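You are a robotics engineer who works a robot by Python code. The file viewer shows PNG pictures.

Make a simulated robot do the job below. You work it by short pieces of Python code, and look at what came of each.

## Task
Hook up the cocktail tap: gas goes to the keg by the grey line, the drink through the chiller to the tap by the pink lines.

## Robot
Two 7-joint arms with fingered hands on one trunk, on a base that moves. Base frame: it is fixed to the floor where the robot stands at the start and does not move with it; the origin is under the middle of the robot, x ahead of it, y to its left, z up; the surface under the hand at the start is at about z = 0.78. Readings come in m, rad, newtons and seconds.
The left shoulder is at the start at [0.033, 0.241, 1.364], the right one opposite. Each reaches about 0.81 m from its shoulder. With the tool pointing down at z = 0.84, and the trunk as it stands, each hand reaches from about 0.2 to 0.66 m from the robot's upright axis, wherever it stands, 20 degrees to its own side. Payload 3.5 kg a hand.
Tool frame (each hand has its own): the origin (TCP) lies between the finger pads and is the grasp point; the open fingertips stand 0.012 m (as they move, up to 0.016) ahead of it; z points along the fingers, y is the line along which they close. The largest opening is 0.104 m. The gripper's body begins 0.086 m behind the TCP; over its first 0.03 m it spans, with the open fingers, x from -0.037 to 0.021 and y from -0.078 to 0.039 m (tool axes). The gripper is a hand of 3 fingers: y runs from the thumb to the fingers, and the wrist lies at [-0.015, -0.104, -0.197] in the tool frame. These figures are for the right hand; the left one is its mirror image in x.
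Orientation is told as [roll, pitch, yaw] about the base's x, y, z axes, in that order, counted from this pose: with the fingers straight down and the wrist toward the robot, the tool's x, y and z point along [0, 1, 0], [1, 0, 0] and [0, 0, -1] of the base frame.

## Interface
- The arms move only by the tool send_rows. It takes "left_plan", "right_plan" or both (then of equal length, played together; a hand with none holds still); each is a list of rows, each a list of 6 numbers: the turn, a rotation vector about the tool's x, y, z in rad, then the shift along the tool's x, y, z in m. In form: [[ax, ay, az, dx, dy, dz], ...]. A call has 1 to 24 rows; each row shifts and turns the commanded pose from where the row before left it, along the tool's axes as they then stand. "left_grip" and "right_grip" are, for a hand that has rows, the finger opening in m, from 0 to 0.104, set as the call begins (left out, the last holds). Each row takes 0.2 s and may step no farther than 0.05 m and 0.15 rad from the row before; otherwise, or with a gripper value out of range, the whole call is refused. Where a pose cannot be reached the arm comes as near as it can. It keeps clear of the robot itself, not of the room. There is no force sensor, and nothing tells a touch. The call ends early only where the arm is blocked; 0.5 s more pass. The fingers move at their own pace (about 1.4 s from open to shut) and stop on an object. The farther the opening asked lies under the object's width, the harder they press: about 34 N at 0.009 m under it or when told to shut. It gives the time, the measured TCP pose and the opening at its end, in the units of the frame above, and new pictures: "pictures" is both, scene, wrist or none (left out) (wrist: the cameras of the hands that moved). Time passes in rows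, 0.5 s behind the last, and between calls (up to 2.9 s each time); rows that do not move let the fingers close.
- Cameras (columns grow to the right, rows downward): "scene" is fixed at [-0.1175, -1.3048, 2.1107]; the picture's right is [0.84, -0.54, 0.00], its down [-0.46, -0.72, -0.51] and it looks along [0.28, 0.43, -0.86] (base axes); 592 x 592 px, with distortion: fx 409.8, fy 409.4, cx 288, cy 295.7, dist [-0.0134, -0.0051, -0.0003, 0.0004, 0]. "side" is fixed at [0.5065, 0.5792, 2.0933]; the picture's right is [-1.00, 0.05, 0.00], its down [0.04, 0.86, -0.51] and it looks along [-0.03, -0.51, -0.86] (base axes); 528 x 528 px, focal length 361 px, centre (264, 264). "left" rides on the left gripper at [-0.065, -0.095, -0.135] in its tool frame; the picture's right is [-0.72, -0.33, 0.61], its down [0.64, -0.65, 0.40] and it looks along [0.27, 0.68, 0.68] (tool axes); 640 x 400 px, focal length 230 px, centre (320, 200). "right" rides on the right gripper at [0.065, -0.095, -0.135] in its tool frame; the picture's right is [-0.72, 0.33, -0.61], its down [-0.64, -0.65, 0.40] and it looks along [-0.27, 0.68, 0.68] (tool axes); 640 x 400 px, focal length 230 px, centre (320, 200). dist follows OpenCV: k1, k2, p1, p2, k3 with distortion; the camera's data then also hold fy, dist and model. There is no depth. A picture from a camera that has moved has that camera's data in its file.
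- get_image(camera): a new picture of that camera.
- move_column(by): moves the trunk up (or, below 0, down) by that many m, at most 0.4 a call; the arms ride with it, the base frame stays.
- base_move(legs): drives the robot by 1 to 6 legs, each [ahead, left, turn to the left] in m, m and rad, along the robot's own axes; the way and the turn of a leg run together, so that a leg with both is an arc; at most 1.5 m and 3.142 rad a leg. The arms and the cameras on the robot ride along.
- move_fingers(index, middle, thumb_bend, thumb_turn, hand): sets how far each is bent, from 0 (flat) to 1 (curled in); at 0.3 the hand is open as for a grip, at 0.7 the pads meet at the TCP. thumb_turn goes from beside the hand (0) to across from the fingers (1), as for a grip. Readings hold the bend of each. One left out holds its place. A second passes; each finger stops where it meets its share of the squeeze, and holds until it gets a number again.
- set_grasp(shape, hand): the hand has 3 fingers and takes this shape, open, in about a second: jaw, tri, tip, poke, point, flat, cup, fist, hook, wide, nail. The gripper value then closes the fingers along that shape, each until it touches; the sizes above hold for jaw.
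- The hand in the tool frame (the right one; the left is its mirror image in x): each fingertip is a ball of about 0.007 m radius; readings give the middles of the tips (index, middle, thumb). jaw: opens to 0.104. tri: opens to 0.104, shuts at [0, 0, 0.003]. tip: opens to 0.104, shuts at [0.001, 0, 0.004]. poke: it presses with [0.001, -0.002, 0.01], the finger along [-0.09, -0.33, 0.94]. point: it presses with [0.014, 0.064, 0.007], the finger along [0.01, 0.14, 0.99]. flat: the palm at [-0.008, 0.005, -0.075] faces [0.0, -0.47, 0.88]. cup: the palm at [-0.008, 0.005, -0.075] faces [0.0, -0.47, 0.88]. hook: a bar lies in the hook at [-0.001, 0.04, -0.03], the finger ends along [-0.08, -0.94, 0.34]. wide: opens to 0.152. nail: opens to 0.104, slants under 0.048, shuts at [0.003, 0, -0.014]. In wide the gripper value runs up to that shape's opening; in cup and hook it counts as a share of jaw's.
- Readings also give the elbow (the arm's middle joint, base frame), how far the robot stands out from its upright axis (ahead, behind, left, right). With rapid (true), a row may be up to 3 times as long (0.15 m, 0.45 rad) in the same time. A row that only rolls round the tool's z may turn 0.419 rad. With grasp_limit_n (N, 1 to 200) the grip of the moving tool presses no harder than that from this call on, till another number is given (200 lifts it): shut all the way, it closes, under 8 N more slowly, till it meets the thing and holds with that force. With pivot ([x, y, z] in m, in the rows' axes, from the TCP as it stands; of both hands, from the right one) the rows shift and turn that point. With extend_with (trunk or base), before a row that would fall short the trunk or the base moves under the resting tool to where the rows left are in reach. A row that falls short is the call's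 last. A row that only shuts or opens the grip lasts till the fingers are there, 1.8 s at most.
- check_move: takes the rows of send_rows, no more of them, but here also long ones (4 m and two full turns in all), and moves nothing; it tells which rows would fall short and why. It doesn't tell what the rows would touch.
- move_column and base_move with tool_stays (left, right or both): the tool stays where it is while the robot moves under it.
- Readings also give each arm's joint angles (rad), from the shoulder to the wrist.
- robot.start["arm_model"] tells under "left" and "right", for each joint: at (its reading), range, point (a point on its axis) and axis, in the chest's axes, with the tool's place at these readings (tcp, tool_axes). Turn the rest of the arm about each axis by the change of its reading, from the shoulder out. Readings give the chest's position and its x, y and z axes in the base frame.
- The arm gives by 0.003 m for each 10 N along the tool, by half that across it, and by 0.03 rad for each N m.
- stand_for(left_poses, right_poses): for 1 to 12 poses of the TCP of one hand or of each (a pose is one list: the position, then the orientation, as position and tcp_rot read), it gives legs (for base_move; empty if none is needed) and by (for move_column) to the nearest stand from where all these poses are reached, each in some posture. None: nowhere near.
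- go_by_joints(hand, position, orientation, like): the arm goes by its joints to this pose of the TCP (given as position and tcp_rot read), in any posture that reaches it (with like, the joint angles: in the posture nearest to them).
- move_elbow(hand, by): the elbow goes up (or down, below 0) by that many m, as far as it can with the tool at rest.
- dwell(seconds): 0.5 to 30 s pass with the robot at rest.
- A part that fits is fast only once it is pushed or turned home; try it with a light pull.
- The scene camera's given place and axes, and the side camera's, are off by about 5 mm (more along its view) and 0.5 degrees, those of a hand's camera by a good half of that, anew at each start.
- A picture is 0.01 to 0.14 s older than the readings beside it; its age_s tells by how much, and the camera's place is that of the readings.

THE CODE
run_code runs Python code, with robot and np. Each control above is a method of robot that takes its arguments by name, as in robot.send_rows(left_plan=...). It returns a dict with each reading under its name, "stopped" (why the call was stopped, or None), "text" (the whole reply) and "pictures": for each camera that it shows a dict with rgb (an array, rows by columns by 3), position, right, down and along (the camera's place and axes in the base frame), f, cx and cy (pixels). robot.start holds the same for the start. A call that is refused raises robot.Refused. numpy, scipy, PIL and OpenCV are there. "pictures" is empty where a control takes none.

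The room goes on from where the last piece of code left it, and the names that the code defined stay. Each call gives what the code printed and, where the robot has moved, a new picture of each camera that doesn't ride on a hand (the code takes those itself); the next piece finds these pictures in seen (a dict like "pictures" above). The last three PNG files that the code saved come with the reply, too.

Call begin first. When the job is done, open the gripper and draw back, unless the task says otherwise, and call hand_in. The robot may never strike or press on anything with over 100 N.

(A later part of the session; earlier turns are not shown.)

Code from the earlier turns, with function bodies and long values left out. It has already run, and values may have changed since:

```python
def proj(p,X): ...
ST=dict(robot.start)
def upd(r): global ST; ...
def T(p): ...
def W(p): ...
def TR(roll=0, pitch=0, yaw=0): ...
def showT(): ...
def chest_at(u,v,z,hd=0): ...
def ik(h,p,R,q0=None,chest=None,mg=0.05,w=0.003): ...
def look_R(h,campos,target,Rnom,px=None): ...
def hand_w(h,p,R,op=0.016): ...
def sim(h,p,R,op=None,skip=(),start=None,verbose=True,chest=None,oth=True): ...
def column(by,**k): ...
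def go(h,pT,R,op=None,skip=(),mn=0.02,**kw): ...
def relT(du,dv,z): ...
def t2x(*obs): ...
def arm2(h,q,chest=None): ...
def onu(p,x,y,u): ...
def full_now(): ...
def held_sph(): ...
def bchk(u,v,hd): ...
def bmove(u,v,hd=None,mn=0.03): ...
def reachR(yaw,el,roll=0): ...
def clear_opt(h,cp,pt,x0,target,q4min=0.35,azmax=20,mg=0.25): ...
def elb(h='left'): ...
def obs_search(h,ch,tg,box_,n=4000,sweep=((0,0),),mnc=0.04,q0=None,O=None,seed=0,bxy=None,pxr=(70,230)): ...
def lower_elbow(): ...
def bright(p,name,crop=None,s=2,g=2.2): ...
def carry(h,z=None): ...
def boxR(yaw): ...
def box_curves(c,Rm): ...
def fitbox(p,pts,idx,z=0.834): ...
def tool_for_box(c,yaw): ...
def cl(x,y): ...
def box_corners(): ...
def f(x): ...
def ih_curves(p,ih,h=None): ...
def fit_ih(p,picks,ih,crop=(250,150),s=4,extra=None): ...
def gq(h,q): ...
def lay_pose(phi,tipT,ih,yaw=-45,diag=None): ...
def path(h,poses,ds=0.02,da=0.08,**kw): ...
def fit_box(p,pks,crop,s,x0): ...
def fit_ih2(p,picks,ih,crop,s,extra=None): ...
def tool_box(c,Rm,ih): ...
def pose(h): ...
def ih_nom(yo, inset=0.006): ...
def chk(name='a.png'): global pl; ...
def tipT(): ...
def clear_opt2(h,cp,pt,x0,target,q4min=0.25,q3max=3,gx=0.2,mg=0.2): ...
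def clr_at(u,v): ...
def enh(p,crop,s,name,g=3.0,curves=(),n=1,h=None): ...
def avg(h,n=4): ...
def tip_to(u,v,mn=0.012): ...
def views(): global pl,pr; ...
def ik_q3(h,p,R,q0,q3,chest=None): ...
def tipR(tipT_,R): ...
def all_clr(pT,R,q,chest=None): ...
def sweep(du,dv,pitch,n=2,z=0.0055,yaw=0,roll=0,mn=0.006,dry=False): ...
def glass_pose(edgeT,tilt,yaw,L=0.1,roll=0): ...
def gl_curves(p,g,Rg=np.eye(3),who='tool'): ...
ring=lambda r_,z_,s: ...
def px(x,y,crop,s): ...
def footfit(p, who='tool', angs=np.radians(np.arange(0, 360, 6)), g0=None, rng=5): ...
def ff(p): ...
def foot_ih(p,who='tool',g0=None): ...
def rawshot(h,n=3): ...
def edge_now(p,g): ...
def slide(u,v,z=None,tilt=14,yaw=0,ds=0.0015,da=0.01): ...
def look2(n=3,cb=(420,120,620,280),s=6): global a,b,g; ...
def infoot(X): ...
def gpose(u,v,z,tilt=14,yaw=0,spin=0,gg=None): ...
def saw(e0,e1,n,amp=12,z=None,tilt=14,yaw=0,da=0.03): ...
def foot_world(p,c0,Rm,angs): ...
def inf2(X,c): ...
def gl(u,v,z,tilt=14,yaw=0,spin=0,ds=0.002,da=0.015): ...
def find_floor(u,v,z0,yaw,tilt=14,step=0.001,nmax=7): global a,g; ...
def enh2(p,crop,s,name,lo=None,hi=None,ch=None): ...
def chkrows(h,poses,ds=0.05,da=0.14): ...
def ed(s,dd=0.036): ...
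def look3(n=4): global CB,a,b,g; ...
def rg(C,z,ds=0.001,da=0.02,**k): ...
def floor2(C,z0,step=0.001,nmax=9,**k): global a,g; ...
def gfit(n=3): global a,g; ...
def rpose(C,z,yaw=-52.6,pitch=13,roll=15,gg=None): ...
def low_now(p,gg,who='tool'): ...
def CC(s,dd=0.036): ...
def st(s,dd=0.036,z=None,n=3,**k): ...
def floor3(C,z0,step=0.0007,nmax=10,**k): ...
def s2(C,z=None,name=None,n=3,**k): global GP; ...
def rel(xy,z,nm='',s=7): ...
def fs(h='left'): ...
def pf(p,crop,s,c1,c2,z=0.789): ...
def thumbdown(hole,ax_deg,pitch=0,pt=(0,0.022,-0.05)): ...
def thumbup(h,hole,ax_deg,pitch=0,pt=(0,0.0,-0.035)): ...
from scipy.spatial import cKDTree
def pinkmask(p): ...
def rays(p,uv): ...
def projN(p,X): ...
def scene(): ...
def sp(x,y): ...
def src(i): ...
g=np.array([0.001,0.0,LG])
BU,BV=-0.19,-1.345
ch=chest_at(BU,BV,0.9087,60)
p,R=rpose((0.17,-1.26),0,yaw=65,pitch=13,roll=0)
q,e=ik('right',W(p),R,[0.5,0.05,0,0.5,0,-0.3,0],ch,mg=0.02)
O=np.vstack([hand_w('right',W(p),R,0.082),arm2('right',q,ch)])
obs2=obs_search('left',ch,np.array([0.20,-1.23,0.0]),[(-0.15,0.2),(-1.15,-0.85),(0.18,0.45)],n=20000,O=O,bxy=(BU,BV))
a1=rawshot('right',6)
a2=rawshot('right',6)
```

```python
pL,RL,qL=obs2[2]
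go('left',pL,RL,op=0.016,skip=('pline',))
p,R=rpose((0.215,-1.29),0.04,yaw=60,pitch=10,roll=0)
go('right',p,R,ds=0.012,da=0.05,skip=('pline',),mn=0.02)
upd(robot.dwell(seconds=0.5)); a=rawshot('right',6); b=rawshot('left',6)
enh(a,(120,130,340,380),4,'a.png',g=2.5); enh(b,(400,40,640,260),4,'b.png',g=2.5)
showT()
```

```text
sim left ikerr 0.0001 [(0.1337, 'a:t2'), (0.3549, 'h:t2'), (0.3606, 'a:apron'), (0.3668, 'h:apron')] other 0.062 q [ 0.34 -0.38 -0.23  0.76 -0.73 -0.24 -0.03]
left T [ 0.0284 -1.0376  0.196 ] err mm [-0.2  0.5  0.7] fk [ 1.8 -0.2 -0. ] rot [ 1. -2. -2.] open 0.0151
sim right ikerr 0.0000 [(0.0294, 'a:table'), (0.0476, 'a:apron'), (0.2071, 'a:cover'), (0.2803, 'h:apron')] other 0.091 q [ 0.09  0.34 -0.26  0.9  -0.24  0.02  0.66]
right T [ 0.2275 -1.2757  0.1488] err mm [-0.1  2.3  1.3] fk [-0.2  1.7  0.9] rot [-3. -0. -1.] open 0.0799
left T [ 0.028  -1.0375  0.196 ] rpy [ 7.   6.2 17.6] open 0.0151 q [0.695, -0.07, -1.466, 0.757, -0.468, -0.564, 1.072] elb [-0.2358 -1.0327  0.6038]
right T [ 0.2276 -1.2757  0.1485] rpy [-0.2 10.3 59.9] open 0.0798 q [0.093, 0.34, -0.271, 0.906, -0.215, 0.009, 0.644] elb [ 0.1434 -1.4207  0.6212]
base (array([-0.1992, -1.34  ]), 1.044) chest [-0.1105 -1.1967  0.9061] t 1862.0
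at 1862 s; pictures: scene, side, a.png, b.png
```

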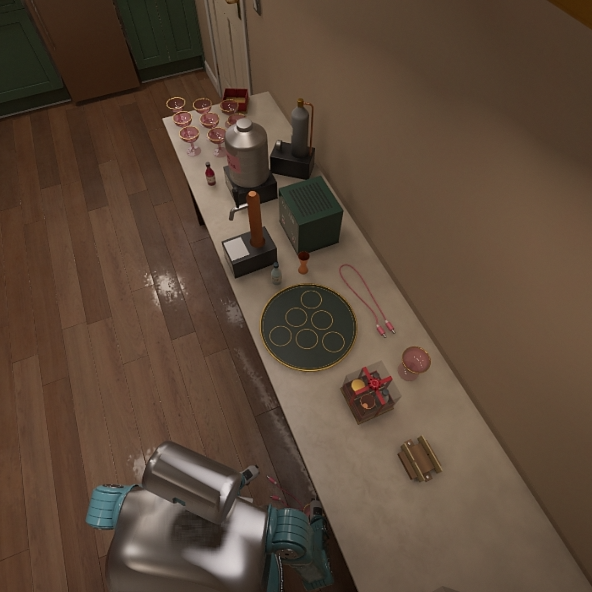

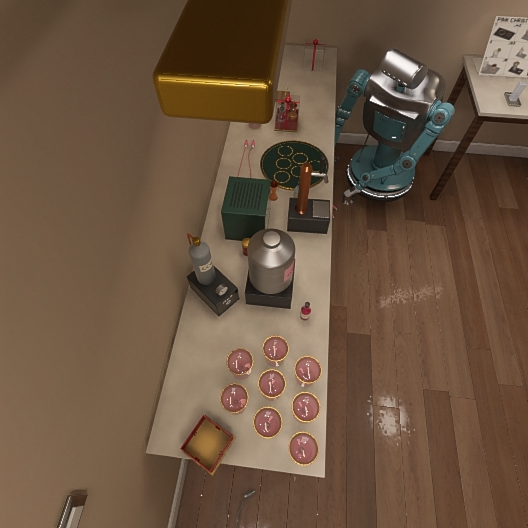

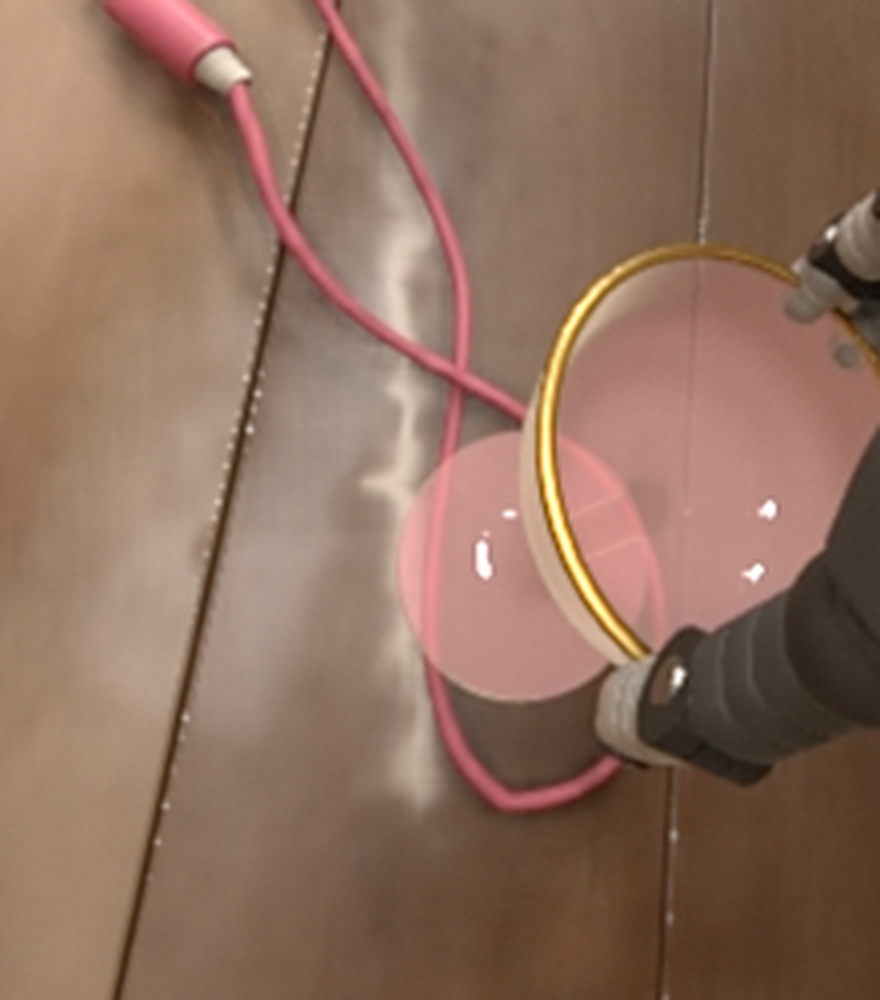

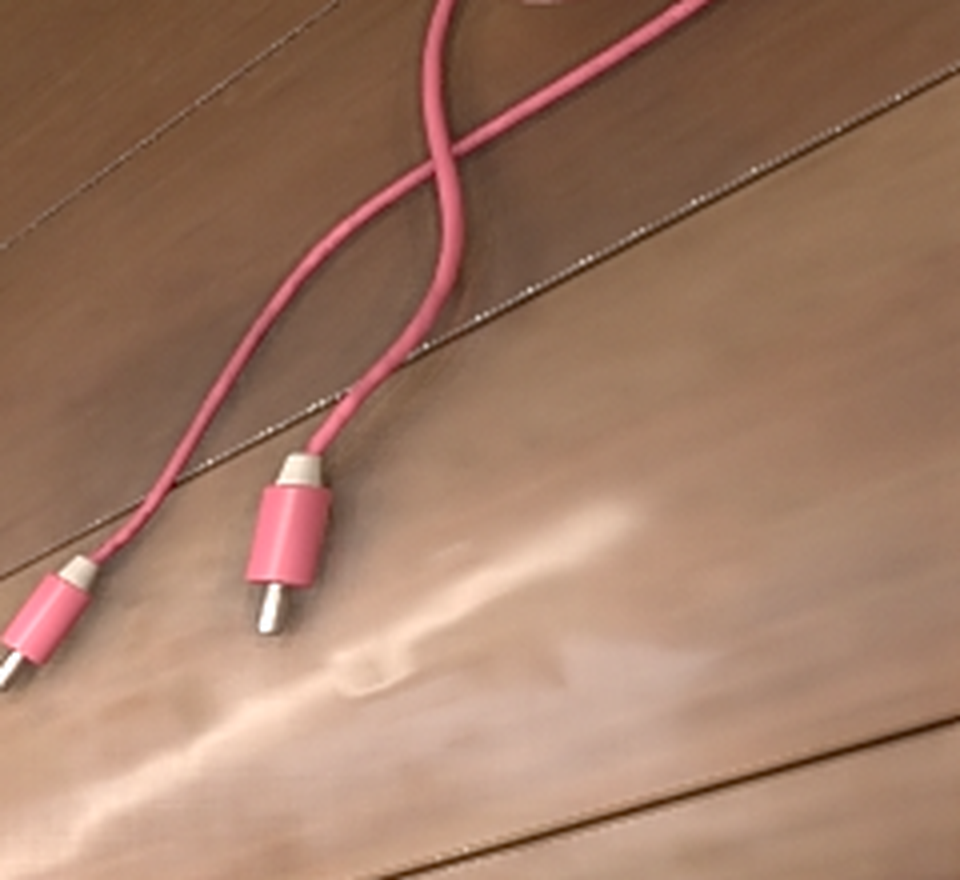

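```python
from scipy.interpolate import splprep, splev
from scipy.ndimage import map_coordinates
def trace(p,pts,n=60,w=4.0,it=2):
    im=p['rgb'].astype(float); f=(im[...,0]+im[...,2]-2*im[...,1])
    P=np.array(pts,float)
    for _ in range(it):
        tck,u=splprep(P.T,s=len(P)*0.03 if len(P)>20 else 0,k=min(3,len(P)-1)); uu=np.linspace(0,1,n); C=np.array(splev(uu,tck)).T; D=np.array(splev(uu,tck,der=1)).T; D/=np.linalg.norm(D,axis=1)[:,None]; N=np.c_[-D[:,1],D[:,0]]
        s=np.arange(-w,w+.01,.25); out=[]
        for c,nn in zip(C,N):
            Q=c+s[:,None]*nn; v=map_coordinates(f,[Q[:,1],Q[:,0]],order=1); v=v-min(v[:3].mean(),v[-3:].mean()); v=np.clip(v-0.35*v.max(),0,None)
            out.append(c+nn*(v@s)/max(v.sum(),1e-6))
        P=np.array(out)
    tck,u=splprep(P.T,s=len(P)*0.03); return np.array(splev(np.linspace(0,1,400),tck)).T
ca=(120,130,340,380); cb=(400,40,640,260)
Ba=trace(a,[px(*q,ca,4) for q in [(240,95),(262,180),(300,260),(370,325),(460,378),(515,410)]])
Bb=trace(b,[px(*q,cb,4) for q in [(318,445),(360,392),(420,330),(452,250),(443,160),(432,70),(443,8)]])
Ba2=trace(a2,[(x/2-.25,y/2-.25) for x,y in [(415,525),(430,570),(460,615),(518,643),(570,668),(605,715),(612,780)]])
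Aa=trace(a,[px(*q,ca,4) for q in [(330,15),(385,120),(440,220),(462,310),(457,400),(440,520),(432,680)]])
Ab=trace(b,[px(*q,cb,4) for q in [(105,552),(170,475),(240,360),(320,250),(430,170),(560,90),(680,15)]])
def curve3(p1,C1,p2,C2,step=25):
    out=[]; zs=np.arange(-0.01,0.06,0.0002); tr=cKDTree(C2)
    for uv in C1[::step]:
        d=rays(p1,uv[None])[0]; X=p1['position']+np.outer((zs-p1['position'][2])/d[2],d)
        q,_=projN(p2,X); e,j=tr.query(q); i=e.argmin()
        sens=np.abs(np.gradient(e))[max(0,i-15):i+15].mean()/0.2
        out.append([*T(X[i]),e[i],sens,j[i]])
    return np.array(out)
np.set_printoptions(suppress=True,linewidth=150)
print('B a-b');print(curve3(a,Ba,b,Bb).round(4))
print('B a2-b');print(curve3(a2,Ba2,b,Bb).round(4))
print('B a-a2');print(curve3(a,Ba,a2,Ba2).round(4))
print('A a-b');print(curve3(a,Aa,b,Ab).round(4))
```

```text
B a-b
[[  0.1251  -1.164    0.0222   0.0167   0.2307   3.    ]
 [  0.129   -1.1738   0.0274   0.0037   0.1468  39.    ]
 [  0.1325  -1.1807   0.0266   0.0317   0.1784  63.    ]
 [  0.136   -1.1877   0.0256   0.0495   0.1669  87.    ]
 [  0.1396  -1.1947   0.0252   0.018    0.1177 112.    ]
 [  0.1436  -1.2027   0.029    0.0095   0.0462 145.    ]
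 [  0.1487  -1.2059   0.0208   0.3884   0.0205 150.    ]
 [  0.1548  -1.2082   0.0108   0.1105   0.056  151.    ]
 [  0.1604  -1.2146   0.0144   0.0363   0.1132 180.    ]
 [  0.1669  -1.2188   0.013    0.0647   0.1941 198.    ]
 [  0.1738  -1.2226   0.0116   0.066    0.2633 215.    ]
 [  0.1811  -1.2259   0.0104   0.0412   0.3184 232.    ]
 [  0.1887  -1.2289   0.01     0.04     0.348  250.    ]
 [  0.1961  -1.2314   0.0124   0.028    0.3665 271.    ]
 [  0.2035  -1.2342   0.0078   0.0608   0.3515 281.    ]
 [  0.2115  -1.2373   0.0074   0.0789   0.3236 299.    ]]
B a2-b
[[  0.1223  -1.1641   0.029    0.042    0.1241   5.    ]
 [  0.1281  -1.1754   0.031    0.0795   0.1546  46.    ]
 [  0.1333  -1.1869   0.0308   0.0246   0.1686  87.    ]
 [  0.1395  -1.1978   0.0302   0.0132   0.1386 127.    ]
 [  0.1469  -1.2076   0.0326   0.0143   0.1121 168.    ]
 [  0.1586  -1.216    0.0266   0.6129   0.0218 199.    ]
 [  0.1799  -1.2251  -0.0024   0.0139   0.1425 209.    ]
 [  0.1906  -1.2297   0.0072   0.041    0.107  250.    ]
 [  0.2043  -1.2345   0.0086   0.0301   0.1032 284.    ]
 [  0.2211  -1.241    0.004    0.0072   0.1079 315.    ]
 [  0.214   -1.2419   0.0478   0.028    0.128  389.    ]
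 [  0.2431  -1.2562   0.0158   0.2314   0.1125 399.    ]
 [  0.269   -1.2728  -0.01     7.2755   0.1815 399.    ]
 [  0.2776  -1.2861  -0.01    20.8896   0.1828 399.    ]
 [  0.2826  -1.2999  -0.01    35.3841   0.1771 399.    ]
 [  0.2847  -1.3134  -0.01    50.1694   0.1712 399.    ]]
B a-a2
[[  0.1256  -1.171    0.0362   0.6347   0.044   15.    ]
 [  0.1289  -1.1694   0.0182   0.6606   0.0404  15.    ]
 [  0.1324  -1.1677  -0.0024   0.4405   0.0524  15.    ]
 [  0.1358  -1.2008   0.0566   0.0191   0.1751  83.    ]
 [  0.1393  -1.2005   0.04     0.0464   0.1767  82.    ]
 [  0.1436  -1.2035   0.031    0.0504   0.1671  89.    ]
 [  0.1485  -1.2078   0.0262   0.0159   0.1637 100.    ]
 [  0.154   -1.2118   0.0216   0.0856   0.1595 111.    ]
 [  0.1601  -1.2159   0.0186   0.0552   0.181  123.    ]
 [  0.1666  -1.2196   0.0156   0.0539   0.1948 135.    ]
 [  0.1736  -1.223    0.013    0.1537   0.1981 147.    ]
 [  0.181   -1.2262   0.0114   0.0728   0.2264 160.    ]
 [  0.1886  -1.2292   0.0108   0.148    0.2058 174.    ]
 [  0.1959  -1.2316   0.013    0.1679   0.2069 188.    ]
 [  0.2035  -1.2342   0.0076   0.0212   0.2386 198.    ]
 [  0.2118  -1.2371   0.0066   0.144    0.1901 211.    ]]
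A a-b
[[  0.144   -1.119    0.0068   0.039    0.2441  40.    ]
 [  0.1514  -1.1375   0.0182   0.0307   0.2811  74.    ]
 [  0.1598  -1.1489   0.0186   0.0296   0.2822  96.    ]
 [  0.1691  -1.1569   0.0124   0.004    0.2731 111.    ]
 [  0.1783  -1.1666   0.0082   0.0384   0.2484 129.    ]
 [  0.1862  -1.1789   0.0078   0.0113   0.2138 152.    ]
 [  0.1927  -1.1923   0.008    0.0493   0.1895 177.    ]
 [  0.1976  -1.2061   0.0072   0.0794   0.2168 203.    ]
 [  0.2001  -1.221    0.0068   0.1051   0.2397 232.    ]
 [  0.2045  -1.2317  -0.002    0.1501   0.3082 249.    ]
 [  0.2004  -1.2456   0.0066   0.0722   0.2808 289.    ]
 [  0.2014  -1.2591   0.0046   0.0554   0.2945 318.    ]
 [  0.2005  -1.2725   0.0058   0.1056   0.2977 351.    ]
 [  0.2003  -1.2854   0.0064   0.0495   0.2974 384.    ]
 [  0.2039  -1.2977  -0.006    4.3544   0.1218 399.    ]
 [  0.2071  -1.3104  -0.01    16.6941   0.459  399.    ]]
at 1862 s; pictures: none, as the robot has not moved
```

```python
def lookat(h,cam,tg,Rn,pxy):
    p,R=look_R(h,W(np.array(cam)),W(np.array(tg)),Rn,pxy); return T(p),R
best=None
for cam in [(-0.16,-1.05,0.30),(-0.14,-1.03,0.30),(-0.18,-1.03,0.29)]:
  for yw in (0,20,40):
    p,R=lookat('left',cam,(0.15,-1.2,0),TR(0,0,yw),(500,200))
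    q,e=ik('left',W(p),R,np.array(ST['left_joint angles']),mg=0.1); H=hand_w('left',W(p),R)
    print(cam,yw,p,q.round(2),'%.4f'%e,H[:,2].min().round(3),np.hypot(cam[0]+0.2,cam[1]+1.34).round(3))
```

```text
(-0.16, -1.05, 0.3) 0 [-0.0199 -0.9971  0.2049] [ 0.62  0.12 -1.04  0.49 -0.27  0.64  0.51] 0.0003 0.196 0.293
(-0.16, -1.05, 0.3) 20 [-0.0404 -0.9934  0.1818] [ 0.67  0.02 -1.05  0.22 -0.16  0.69  0.67] 0.0034 0.174 0.293
(-0.16, -1.05, 0.3) 40 [-0.0632 -0.9982  0.1607] [ 0.65  0.03 -1.04  0.21 -0.13  0.6   0.89] 0.0100 0.154 0.293
(-0.14, -1.03, 0.3) 0 [-0.0014 -0.9859  0.1984] [ 0.75 -0.01 -1.14  0.22 -0.24  0.72  0.58] 0.0050 0.19 0.316
(-0.14, -1.03, 0.3) 20 [-0.0227 -0.9822  0.1758] [ 0.73 -0.   -1.12  0.21 -0.22  0.63  0.8 ] 0.0125 0.169 0.316
(-0.14, -1.03, 0.3) 40 [-0.0465 -0.9871  0.1554] [ 0.71  0.01 -1.11  0.2  -0.2   0.54  1.04] 0.0179 0.148 0.316
(-0.18, -1.03, 0.29) 0 [-0.0356 -0.9823  0.1987] [ 0.71  0.05 -1.1   0.21 -0.19  0.85  0.51] 0.0072 0.189 0.311
(-0.18, -1.03, 0.29) 20 [-0.0548 -0.9793  0.175 ] [ 0.69  0.06 -1.07  0.2  -0.18  0.76  0.73] 0.0163 0.167 0.311
(-0.18, -1.03, 0.29) 40 [-0.0765 -0.9844  0.1533] [ 0.66  0.07 -1.05  0.2  -0.17  0.66  0.96] 0.0234 0.147 0.311
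at 1862 s; pictures: none, as the robot has not moved
```

```python
p,R=lookat('left',(-0.16,-1.05,0.315),(0.15,-1.2,0),TR(0,0,5),(500,200))
go('left',p,R,skip=('pline',))
p,R=rpose((0.16,-1.30),0.05,yaw=60,pitch=10,roll=0)
go('right',p,R,ds=0.012,da=0.05,skip=('pline',),mn=0.02)
upd(robot.dwell(seconds=0.5)); a3=rawshot('right',6); b2=rawshot('left',6)
B3=curve3(a,Ba,b,Bb)[:,:3]
enh(a3,(120,110,340,330),5,'a.png',g=2.5,curves=[[W(x) for x in B3]]); enh(b2,(420,120,600,280),6,'b.png',g=2.5,curves=[[W(x) for x in B3]])
```

```text
sim left ikerr 0.0001 [(0.2612, 'a:t2'), (0.3988, 'a:apron'), (0.4017, 'h:apron'), (0.4194, 'a:table')] other 0.220 q [ 0.5   0.15 -0.77  0.72 -0.71  0.52  0.8 ]
left T [-0.0268 -0.9961  0.2099] err mm [ 0.1 -1.8 -1.8] fk [ 0.6 -1.7 -1.7] rot [2. 4. 2.] open 0.0151
sim right ikerr 0.0000 [(0.0414, 'a:table'), (0.0655, 'a:apron'), (0.2123, 'a:cover'), (0.2919, 'h:apron')] other 0.290 q [-0.05  0.21 -0.14  1.05 -0.31 -0.02  0.56]
right T [ 0.1739 -1.2891  0.1558] err mm [ 1.3 -1.1 -1.7] fk [ 1.9 -2.2 -1.7] rot [-6. -1. -0.] open 0.0799
at 1866 s; pictures: scene, side, a.png, b.png
```

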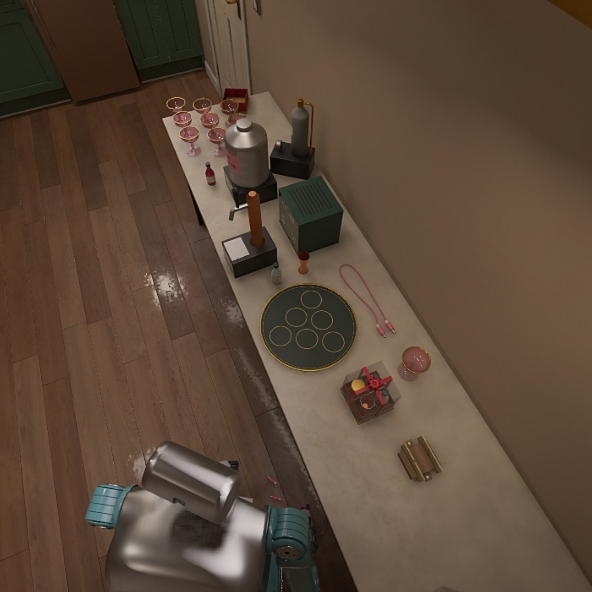

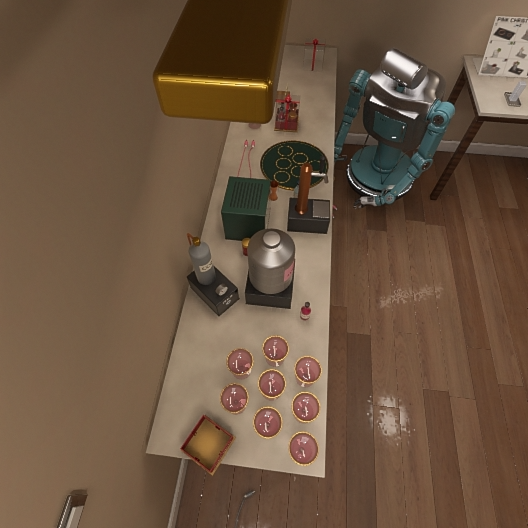

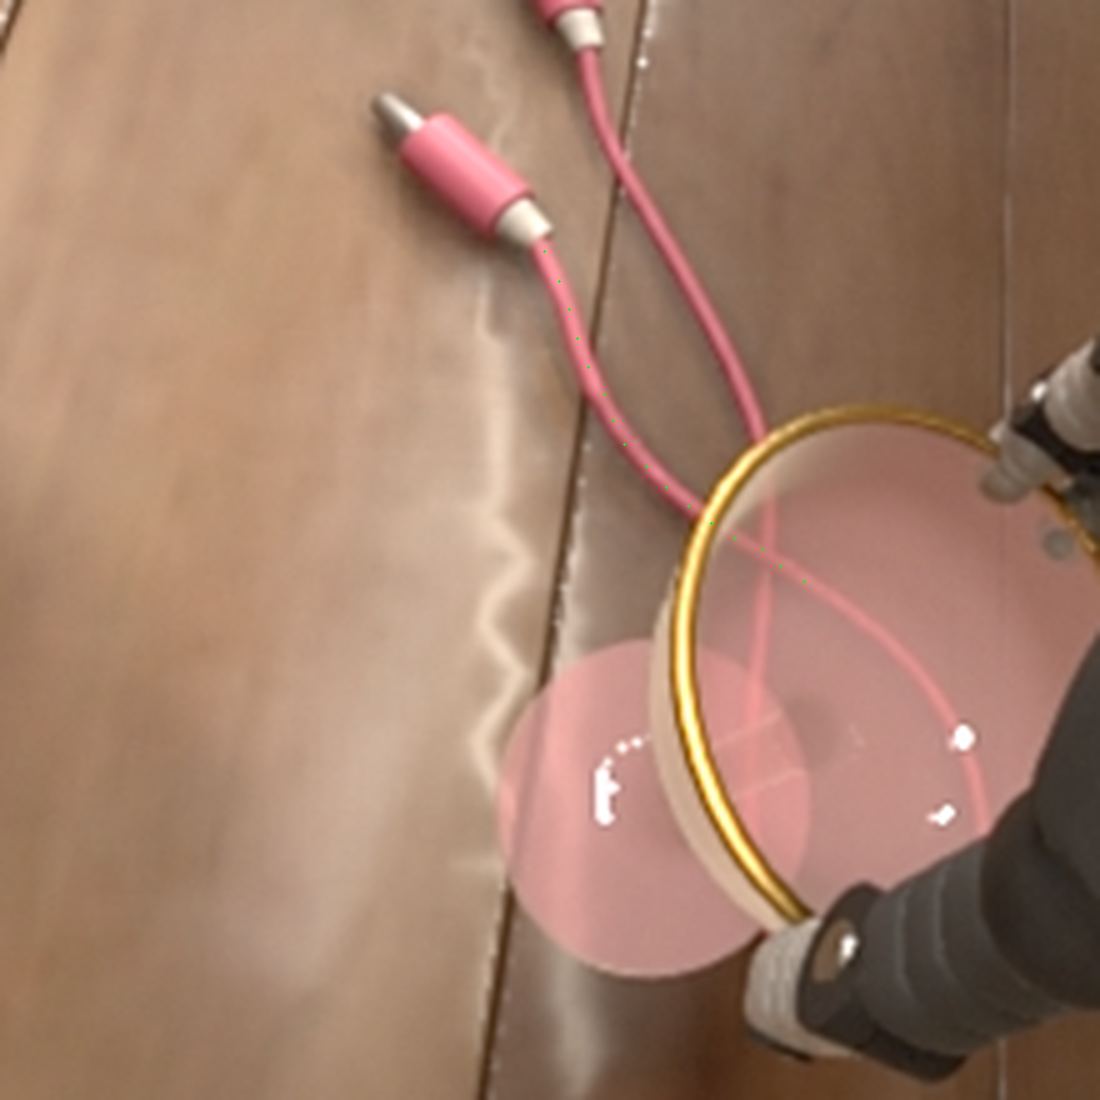

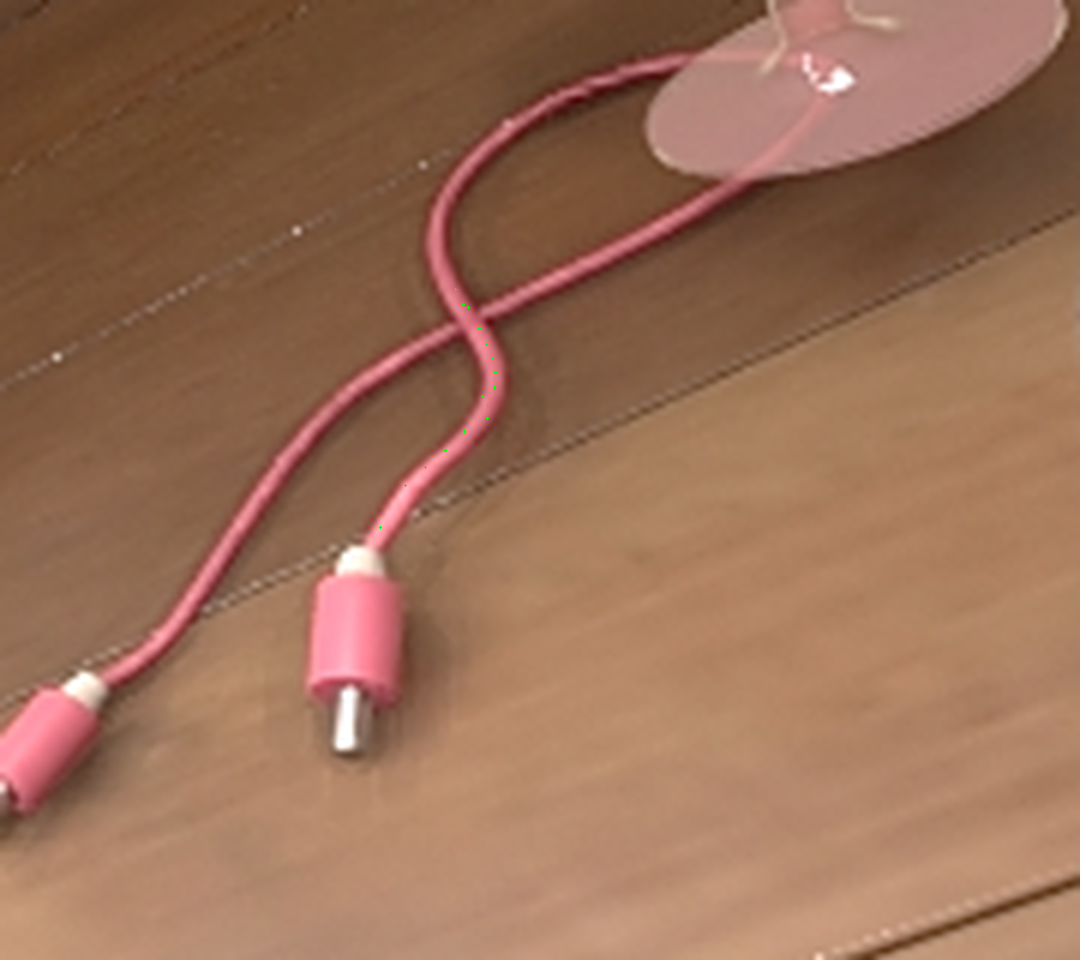

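```python
bmove(-0.232,-1.34,None,mn=0.03)
gfit(); print(g)
C0=np.array([0.102,-1.238])
ps=[rpose(C0,0.05,yaw=35,pitch=11,roll=0),rpose(C0,0.006,yaw=35,pitch=11,roll=0)]
print(sim('right',W(ps[0][0]),ps[0][1],skip=('pline',)))
print(chkrows('right',ps+[rpose((0.14,-1.208),0.005,yaw=35,pitch=11,roll=0),rpose((0.2,-1.243),0.018,yaw=40,pitch=8,roll=0),rpose((0.243,-1.268),0.02,yaw=45,pitch=8,roll=5)])[:900])
```

```text
bchk [(0.0305, 'pline'), (0.0654, 'table'), (0.0957, 'apron')]
base [-0.2299 -1.3456] 60.0
[0.0019 0.0013 0.1026]
sim right ikerr 0.0001 [(0.101, 'a:table'), (0.1305, 'a:apron'), (0.2785, 'a:cover'), (0.3137, 'h:apron')] other 0.201 q [ 0.03 -0.18  0.28  1.09 -0.49 -0.16  0.57]
(np.float64(5.0526471425179164e-05), 0.101, 0.200566117481092, array([ 0.0349, -0.1797,  0.2791,  1.0855, -0.488 , -0.1635,  0.5654]))
every row is in reach
right fingertips at the last pose, as now bent (base frame): [[0.069, -1.246, 0.117], [0.078, -1.261, 0.118], [-0.004, -1.307, 0.131]]
at 1867 s; pictures: scene, side
```

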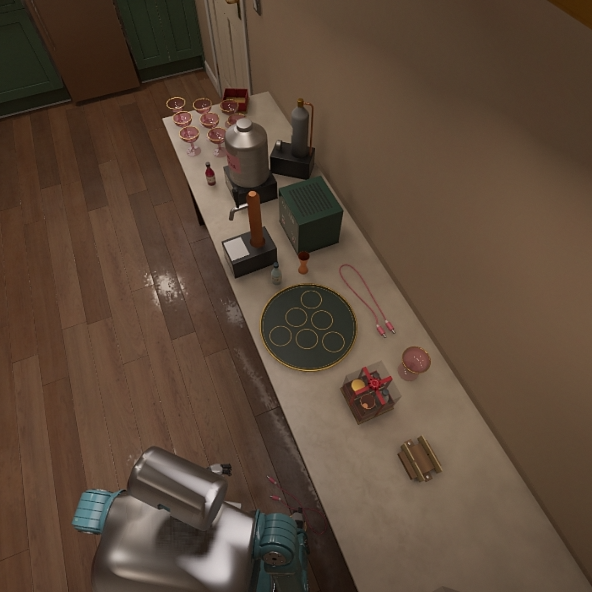

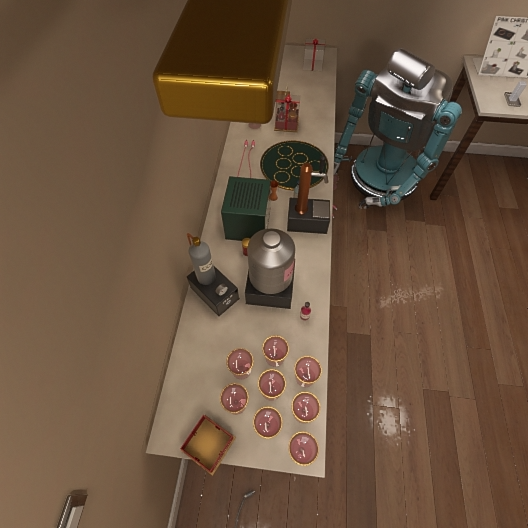

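```python
K=dict(yaw=35,pitch=9,roll=0)
rg(C0,0.045,ds=0.01,da=0.05,**K)
rg(C0,0.012,ds=0.004,**K)
gfit(); print(g)
rg(C0,0.004,ds=0.0015,**K)
upd(robot.dwell(seconds=0.5)); gfit(4); print(g,low_now(a,g)); b=rawshot('left',4)
def views(gain=2.5,ca=(130,130,330,330),cb=None):
    global CBv
    t,Rm=a['tool']; c=proj(b,t+Rm@g); CBv=cb or (int(c[0])-100,int(c[1])-70,int(c[0])+80,int(c[1])+90)
    enh(a,ca,5,'a.png',g=gain); enh(b,CBv,6,'b.png',g=gain)
views()
```

```text
right T [ 0.1157 -1.2306  0.1523] err mm [0.5 0.5 0.3] fk [-0.5 -1.2  1.5] rot [-1.  4.  4.] open 0.0803
right T [ 0.1152 -1.23    0.1201] err mm [-0.   1.1  1.1] fk [-0.1 -0.5  1.1] rot [-0.  4.  4.] open 0.0803
[0.003  0.0015 0.1026]
right T [ 0.1172 -1.2311  0.1118] err mm [1.6 1.  0.8] fk [-0.4 -0.8  1. ] rot [-2.  2.  4.] open 0.0803
[0.0032 0.0013 0.1026] [ 0.1017 -1.238   0.0046  9.2712 23.676 ]
at 1876 s; pictures: scene, side, a.png, b.png
```

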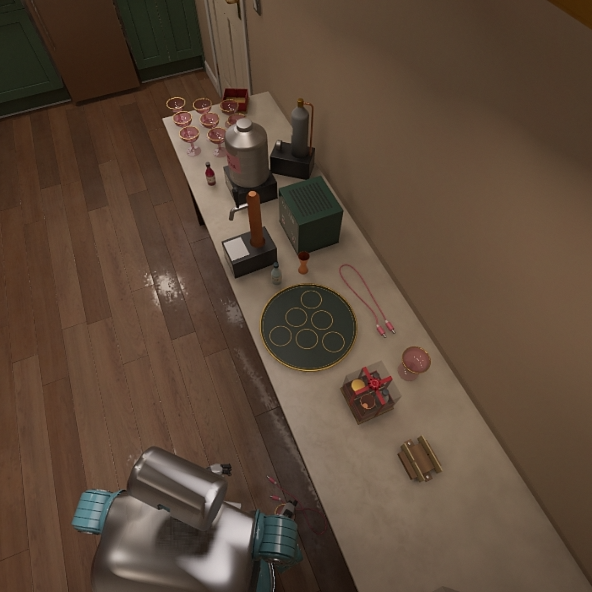

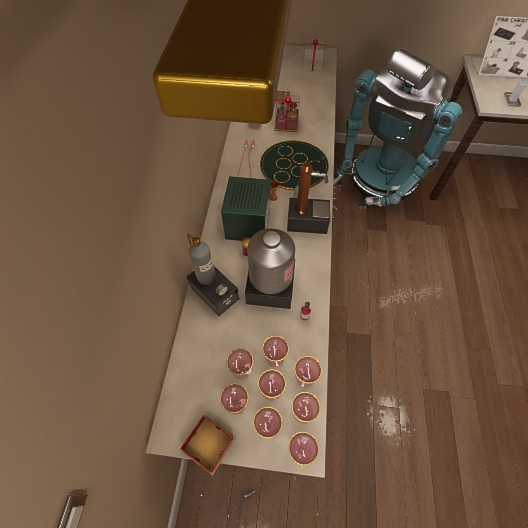

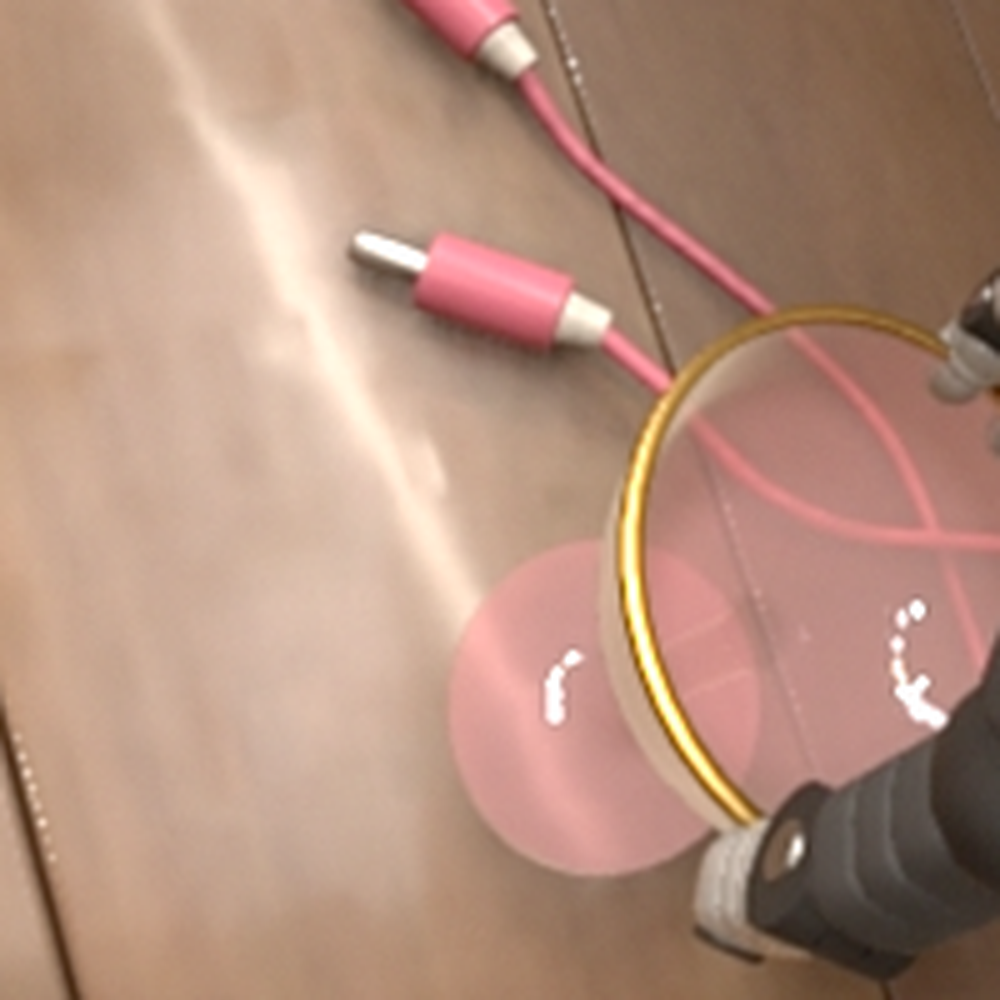

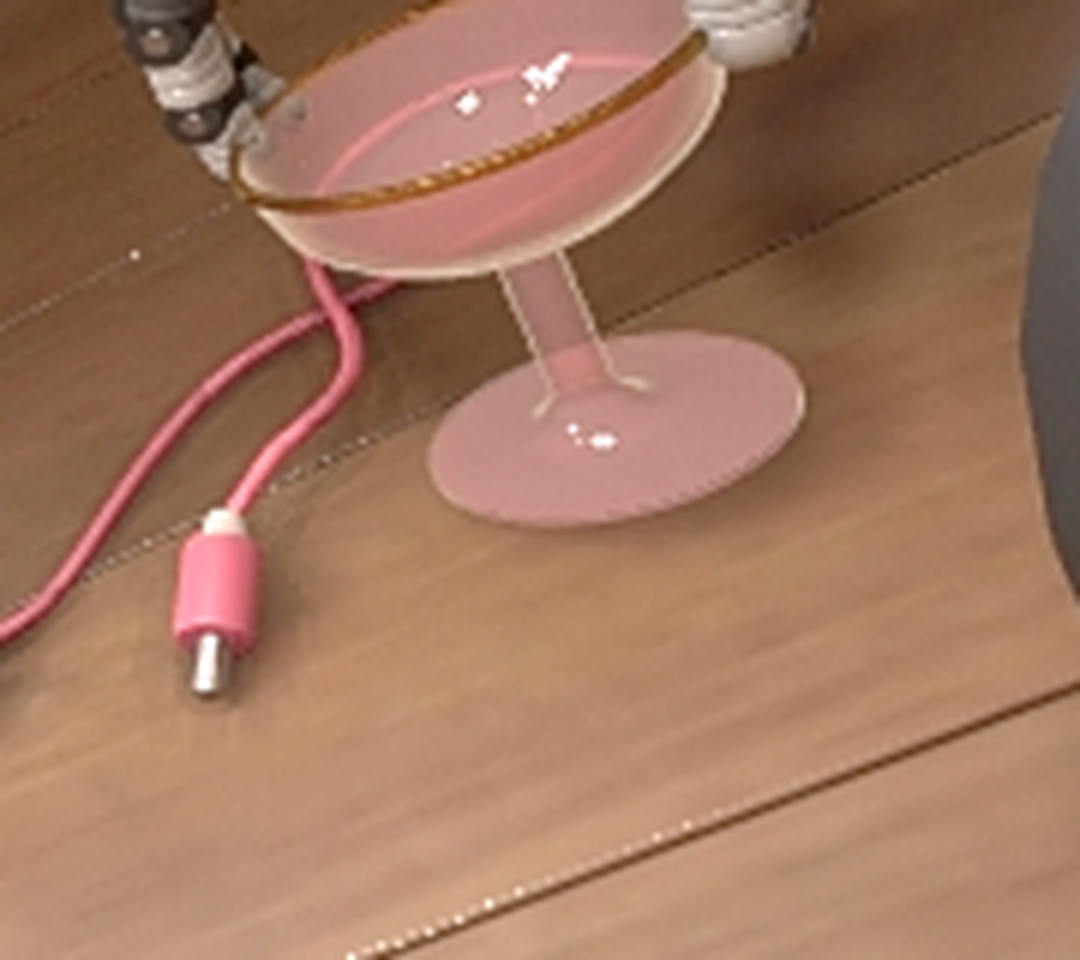

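```python
rg((0.116,-1.220),0.003,ds=0.0015,**K)
upd(robot.dwell(seconds=0.5)); gfit(3); print(g,low_now(a,g)); b=rawshot('left',3); enh(b,CBv,6,'c.png',g=2.5)
rg((0.128,-1.208),0.003,ds=0.0015,**K)
upd(robot.dwell(seconds=0.5)); gfit(3); print(g,low_now(a,g)); b=rawshot('left',3); views()
```

```text
right T [ 0.1311 -1.2122  0.1124] err mm [1.2 1.9 2.4] fk [0.8 0.8 2.4] rot [-0.  4.  4.] open 0.0784
[0.0025 0.0013 0.1026] [ 0.1172 -1.2192  0.0048  9.1828 25.803 ]
right T [ 0.1423 -1.2002  0.1112] err mm [0.8 1.3 1.2] fk [ 0.  -1.9  1.5] rot [-1.  4.  1.] open 0.0793
[0.0025 0.0021 0.1026] [ 0.1292 -1.2082  0.0041  8.7508 25.9481]
at 1884 s; pictures: scene, side, c.png, a.png, b.png
```

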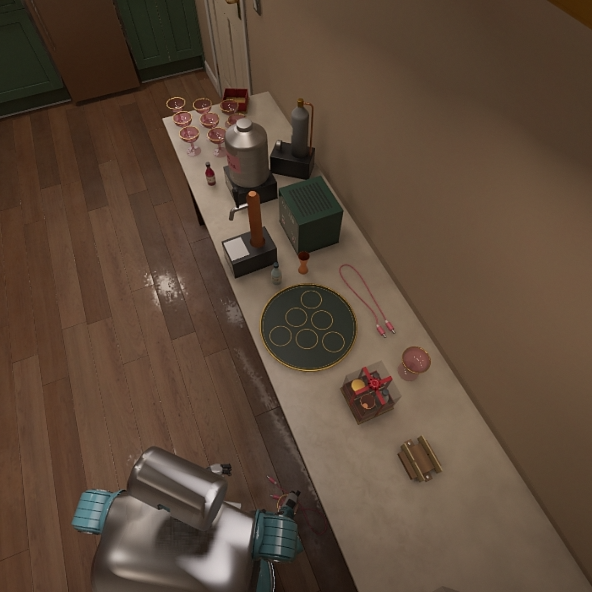

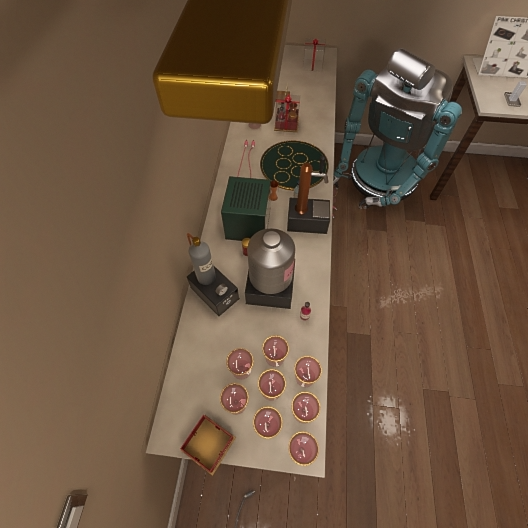

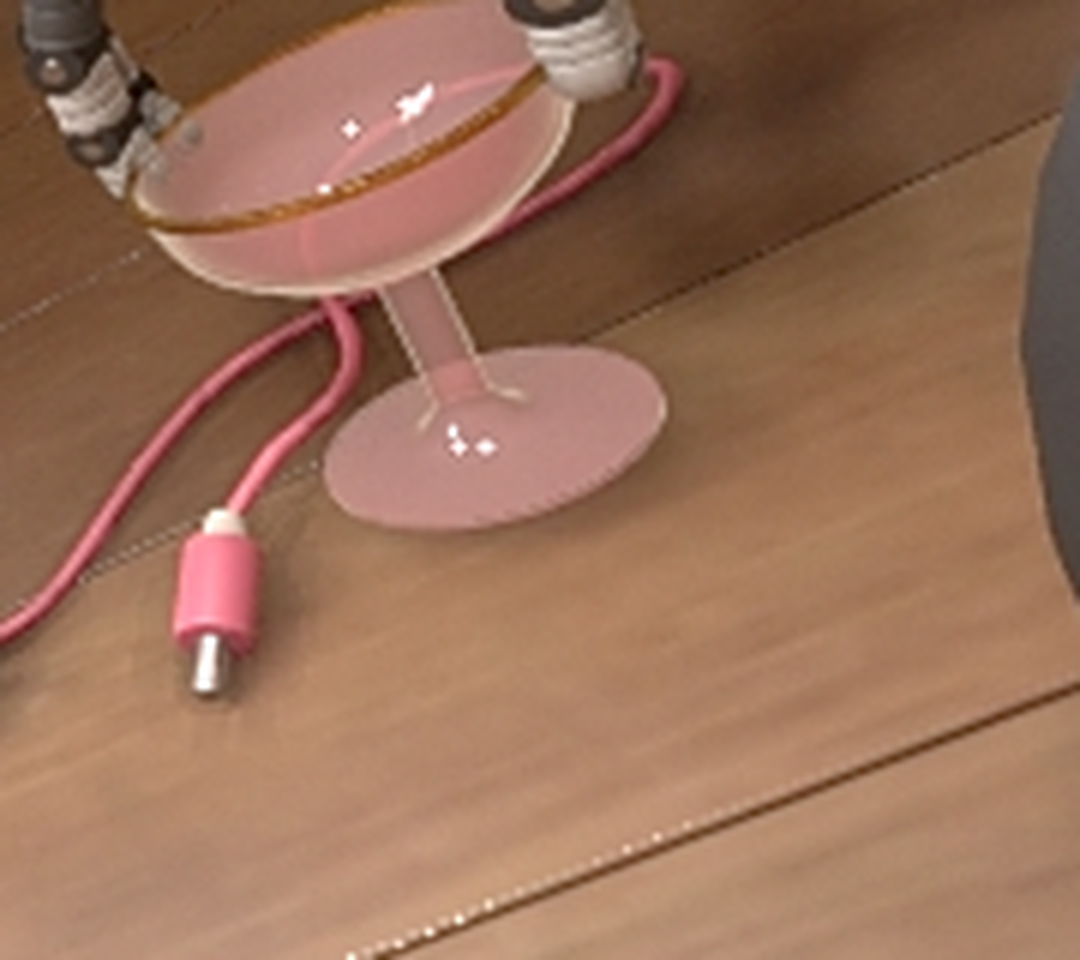

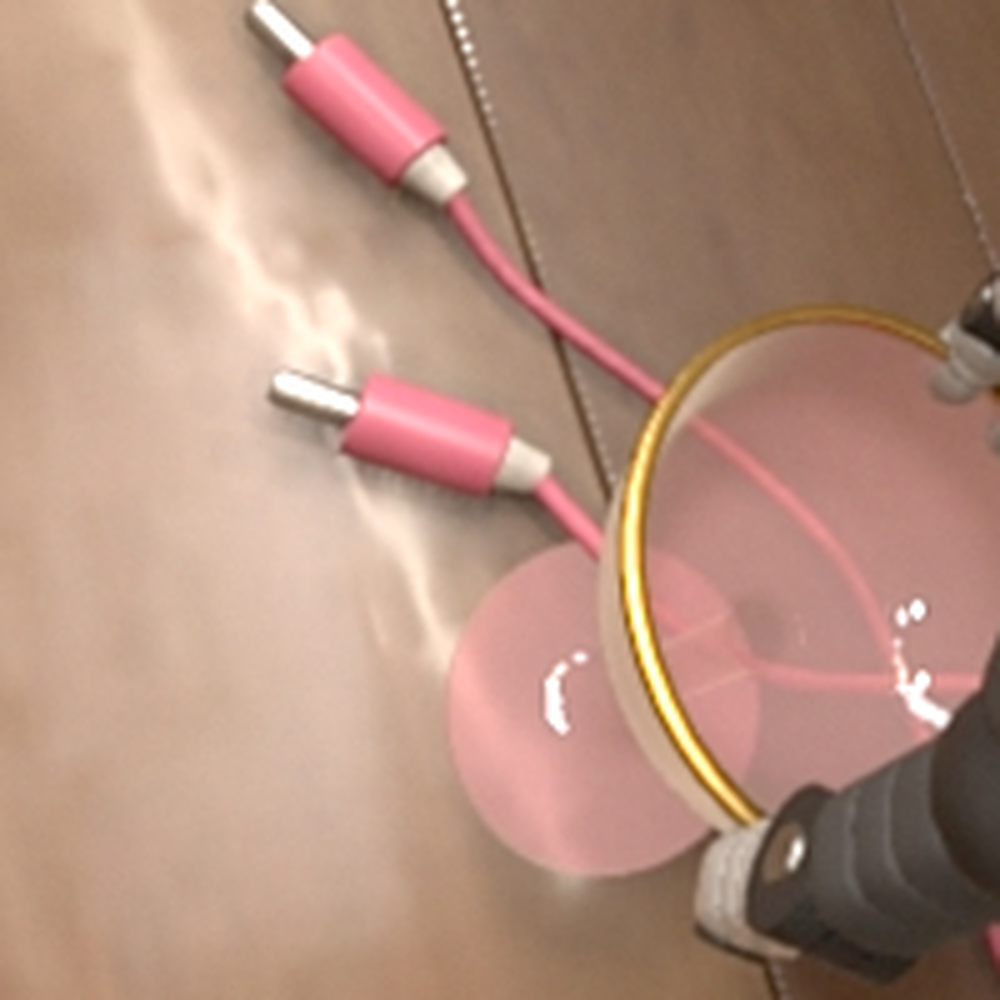

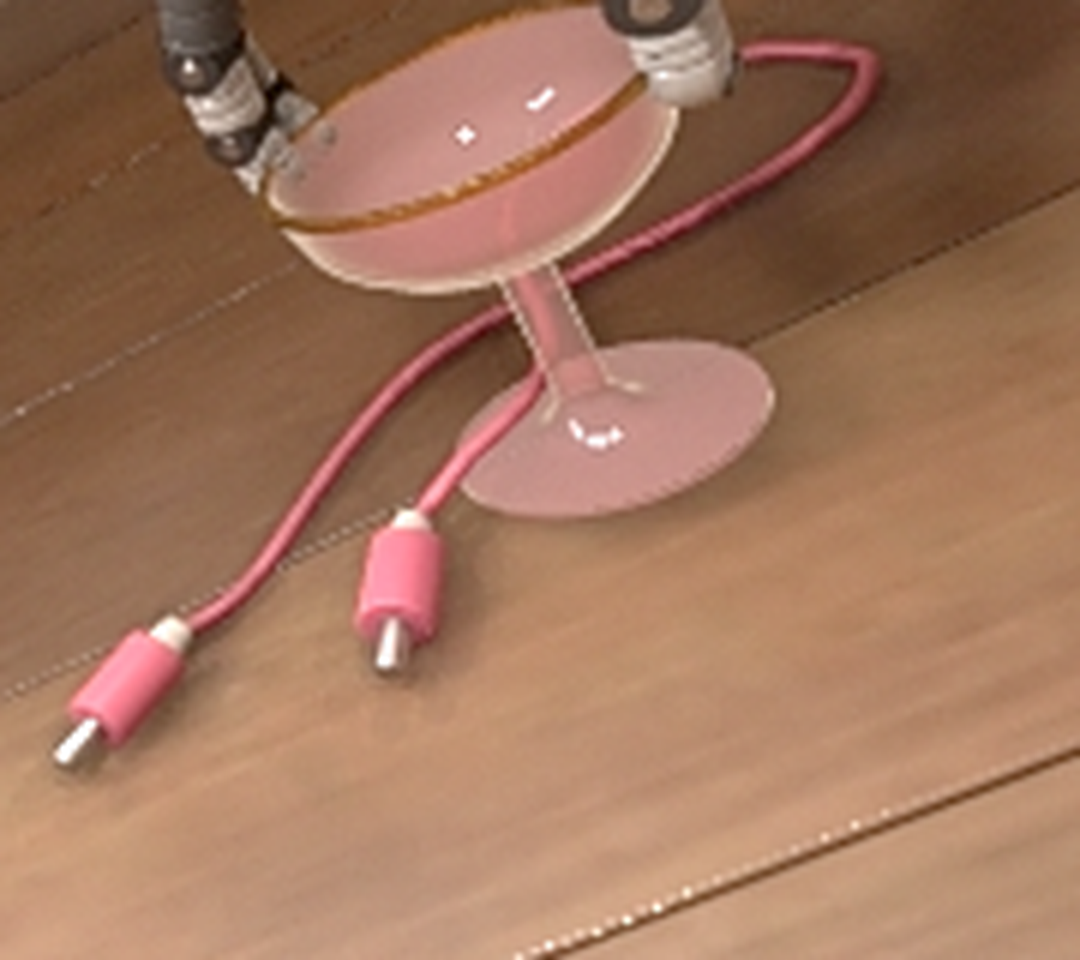

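```python
def fpath(L,ds=0.002,da=0.02):
    return path('right',[rpose(c,z,yaw=y,pitch=p_,roll=r_) for c,z,y,p_,r_ in L],ds=ds,da=da)
def look(n=3,**k):
    global b
    upd(robot.dwell(seconds=0.5)); gfit(n); print('g',g,'low',low_now(a,g),'open',ST['right_opening']); b=rawshot('left',n); views(**k)
fpath([((0.136,-1.205),0.006,35,8,0),((0.148,-1.214),0.012,38,7,0),((0.166,-1.226),0.013,40,7,0)])
look()
```

```text
right T [ 0.176  -1.2213  0.1207] err mm [ 0.4 -0.1  1.6] rot [-1.  4.  2.] q [0.33, 0.236, -0.611, 0.602, -1.463, -0.337, 2.41]
g [0.003  0.0016 0.1026] low [ 0.1651 -1.2262  0.0142  7.0495 24.9888] open 0.0797
at 1889 s; pictures: scene, side, a.png, b.png
```

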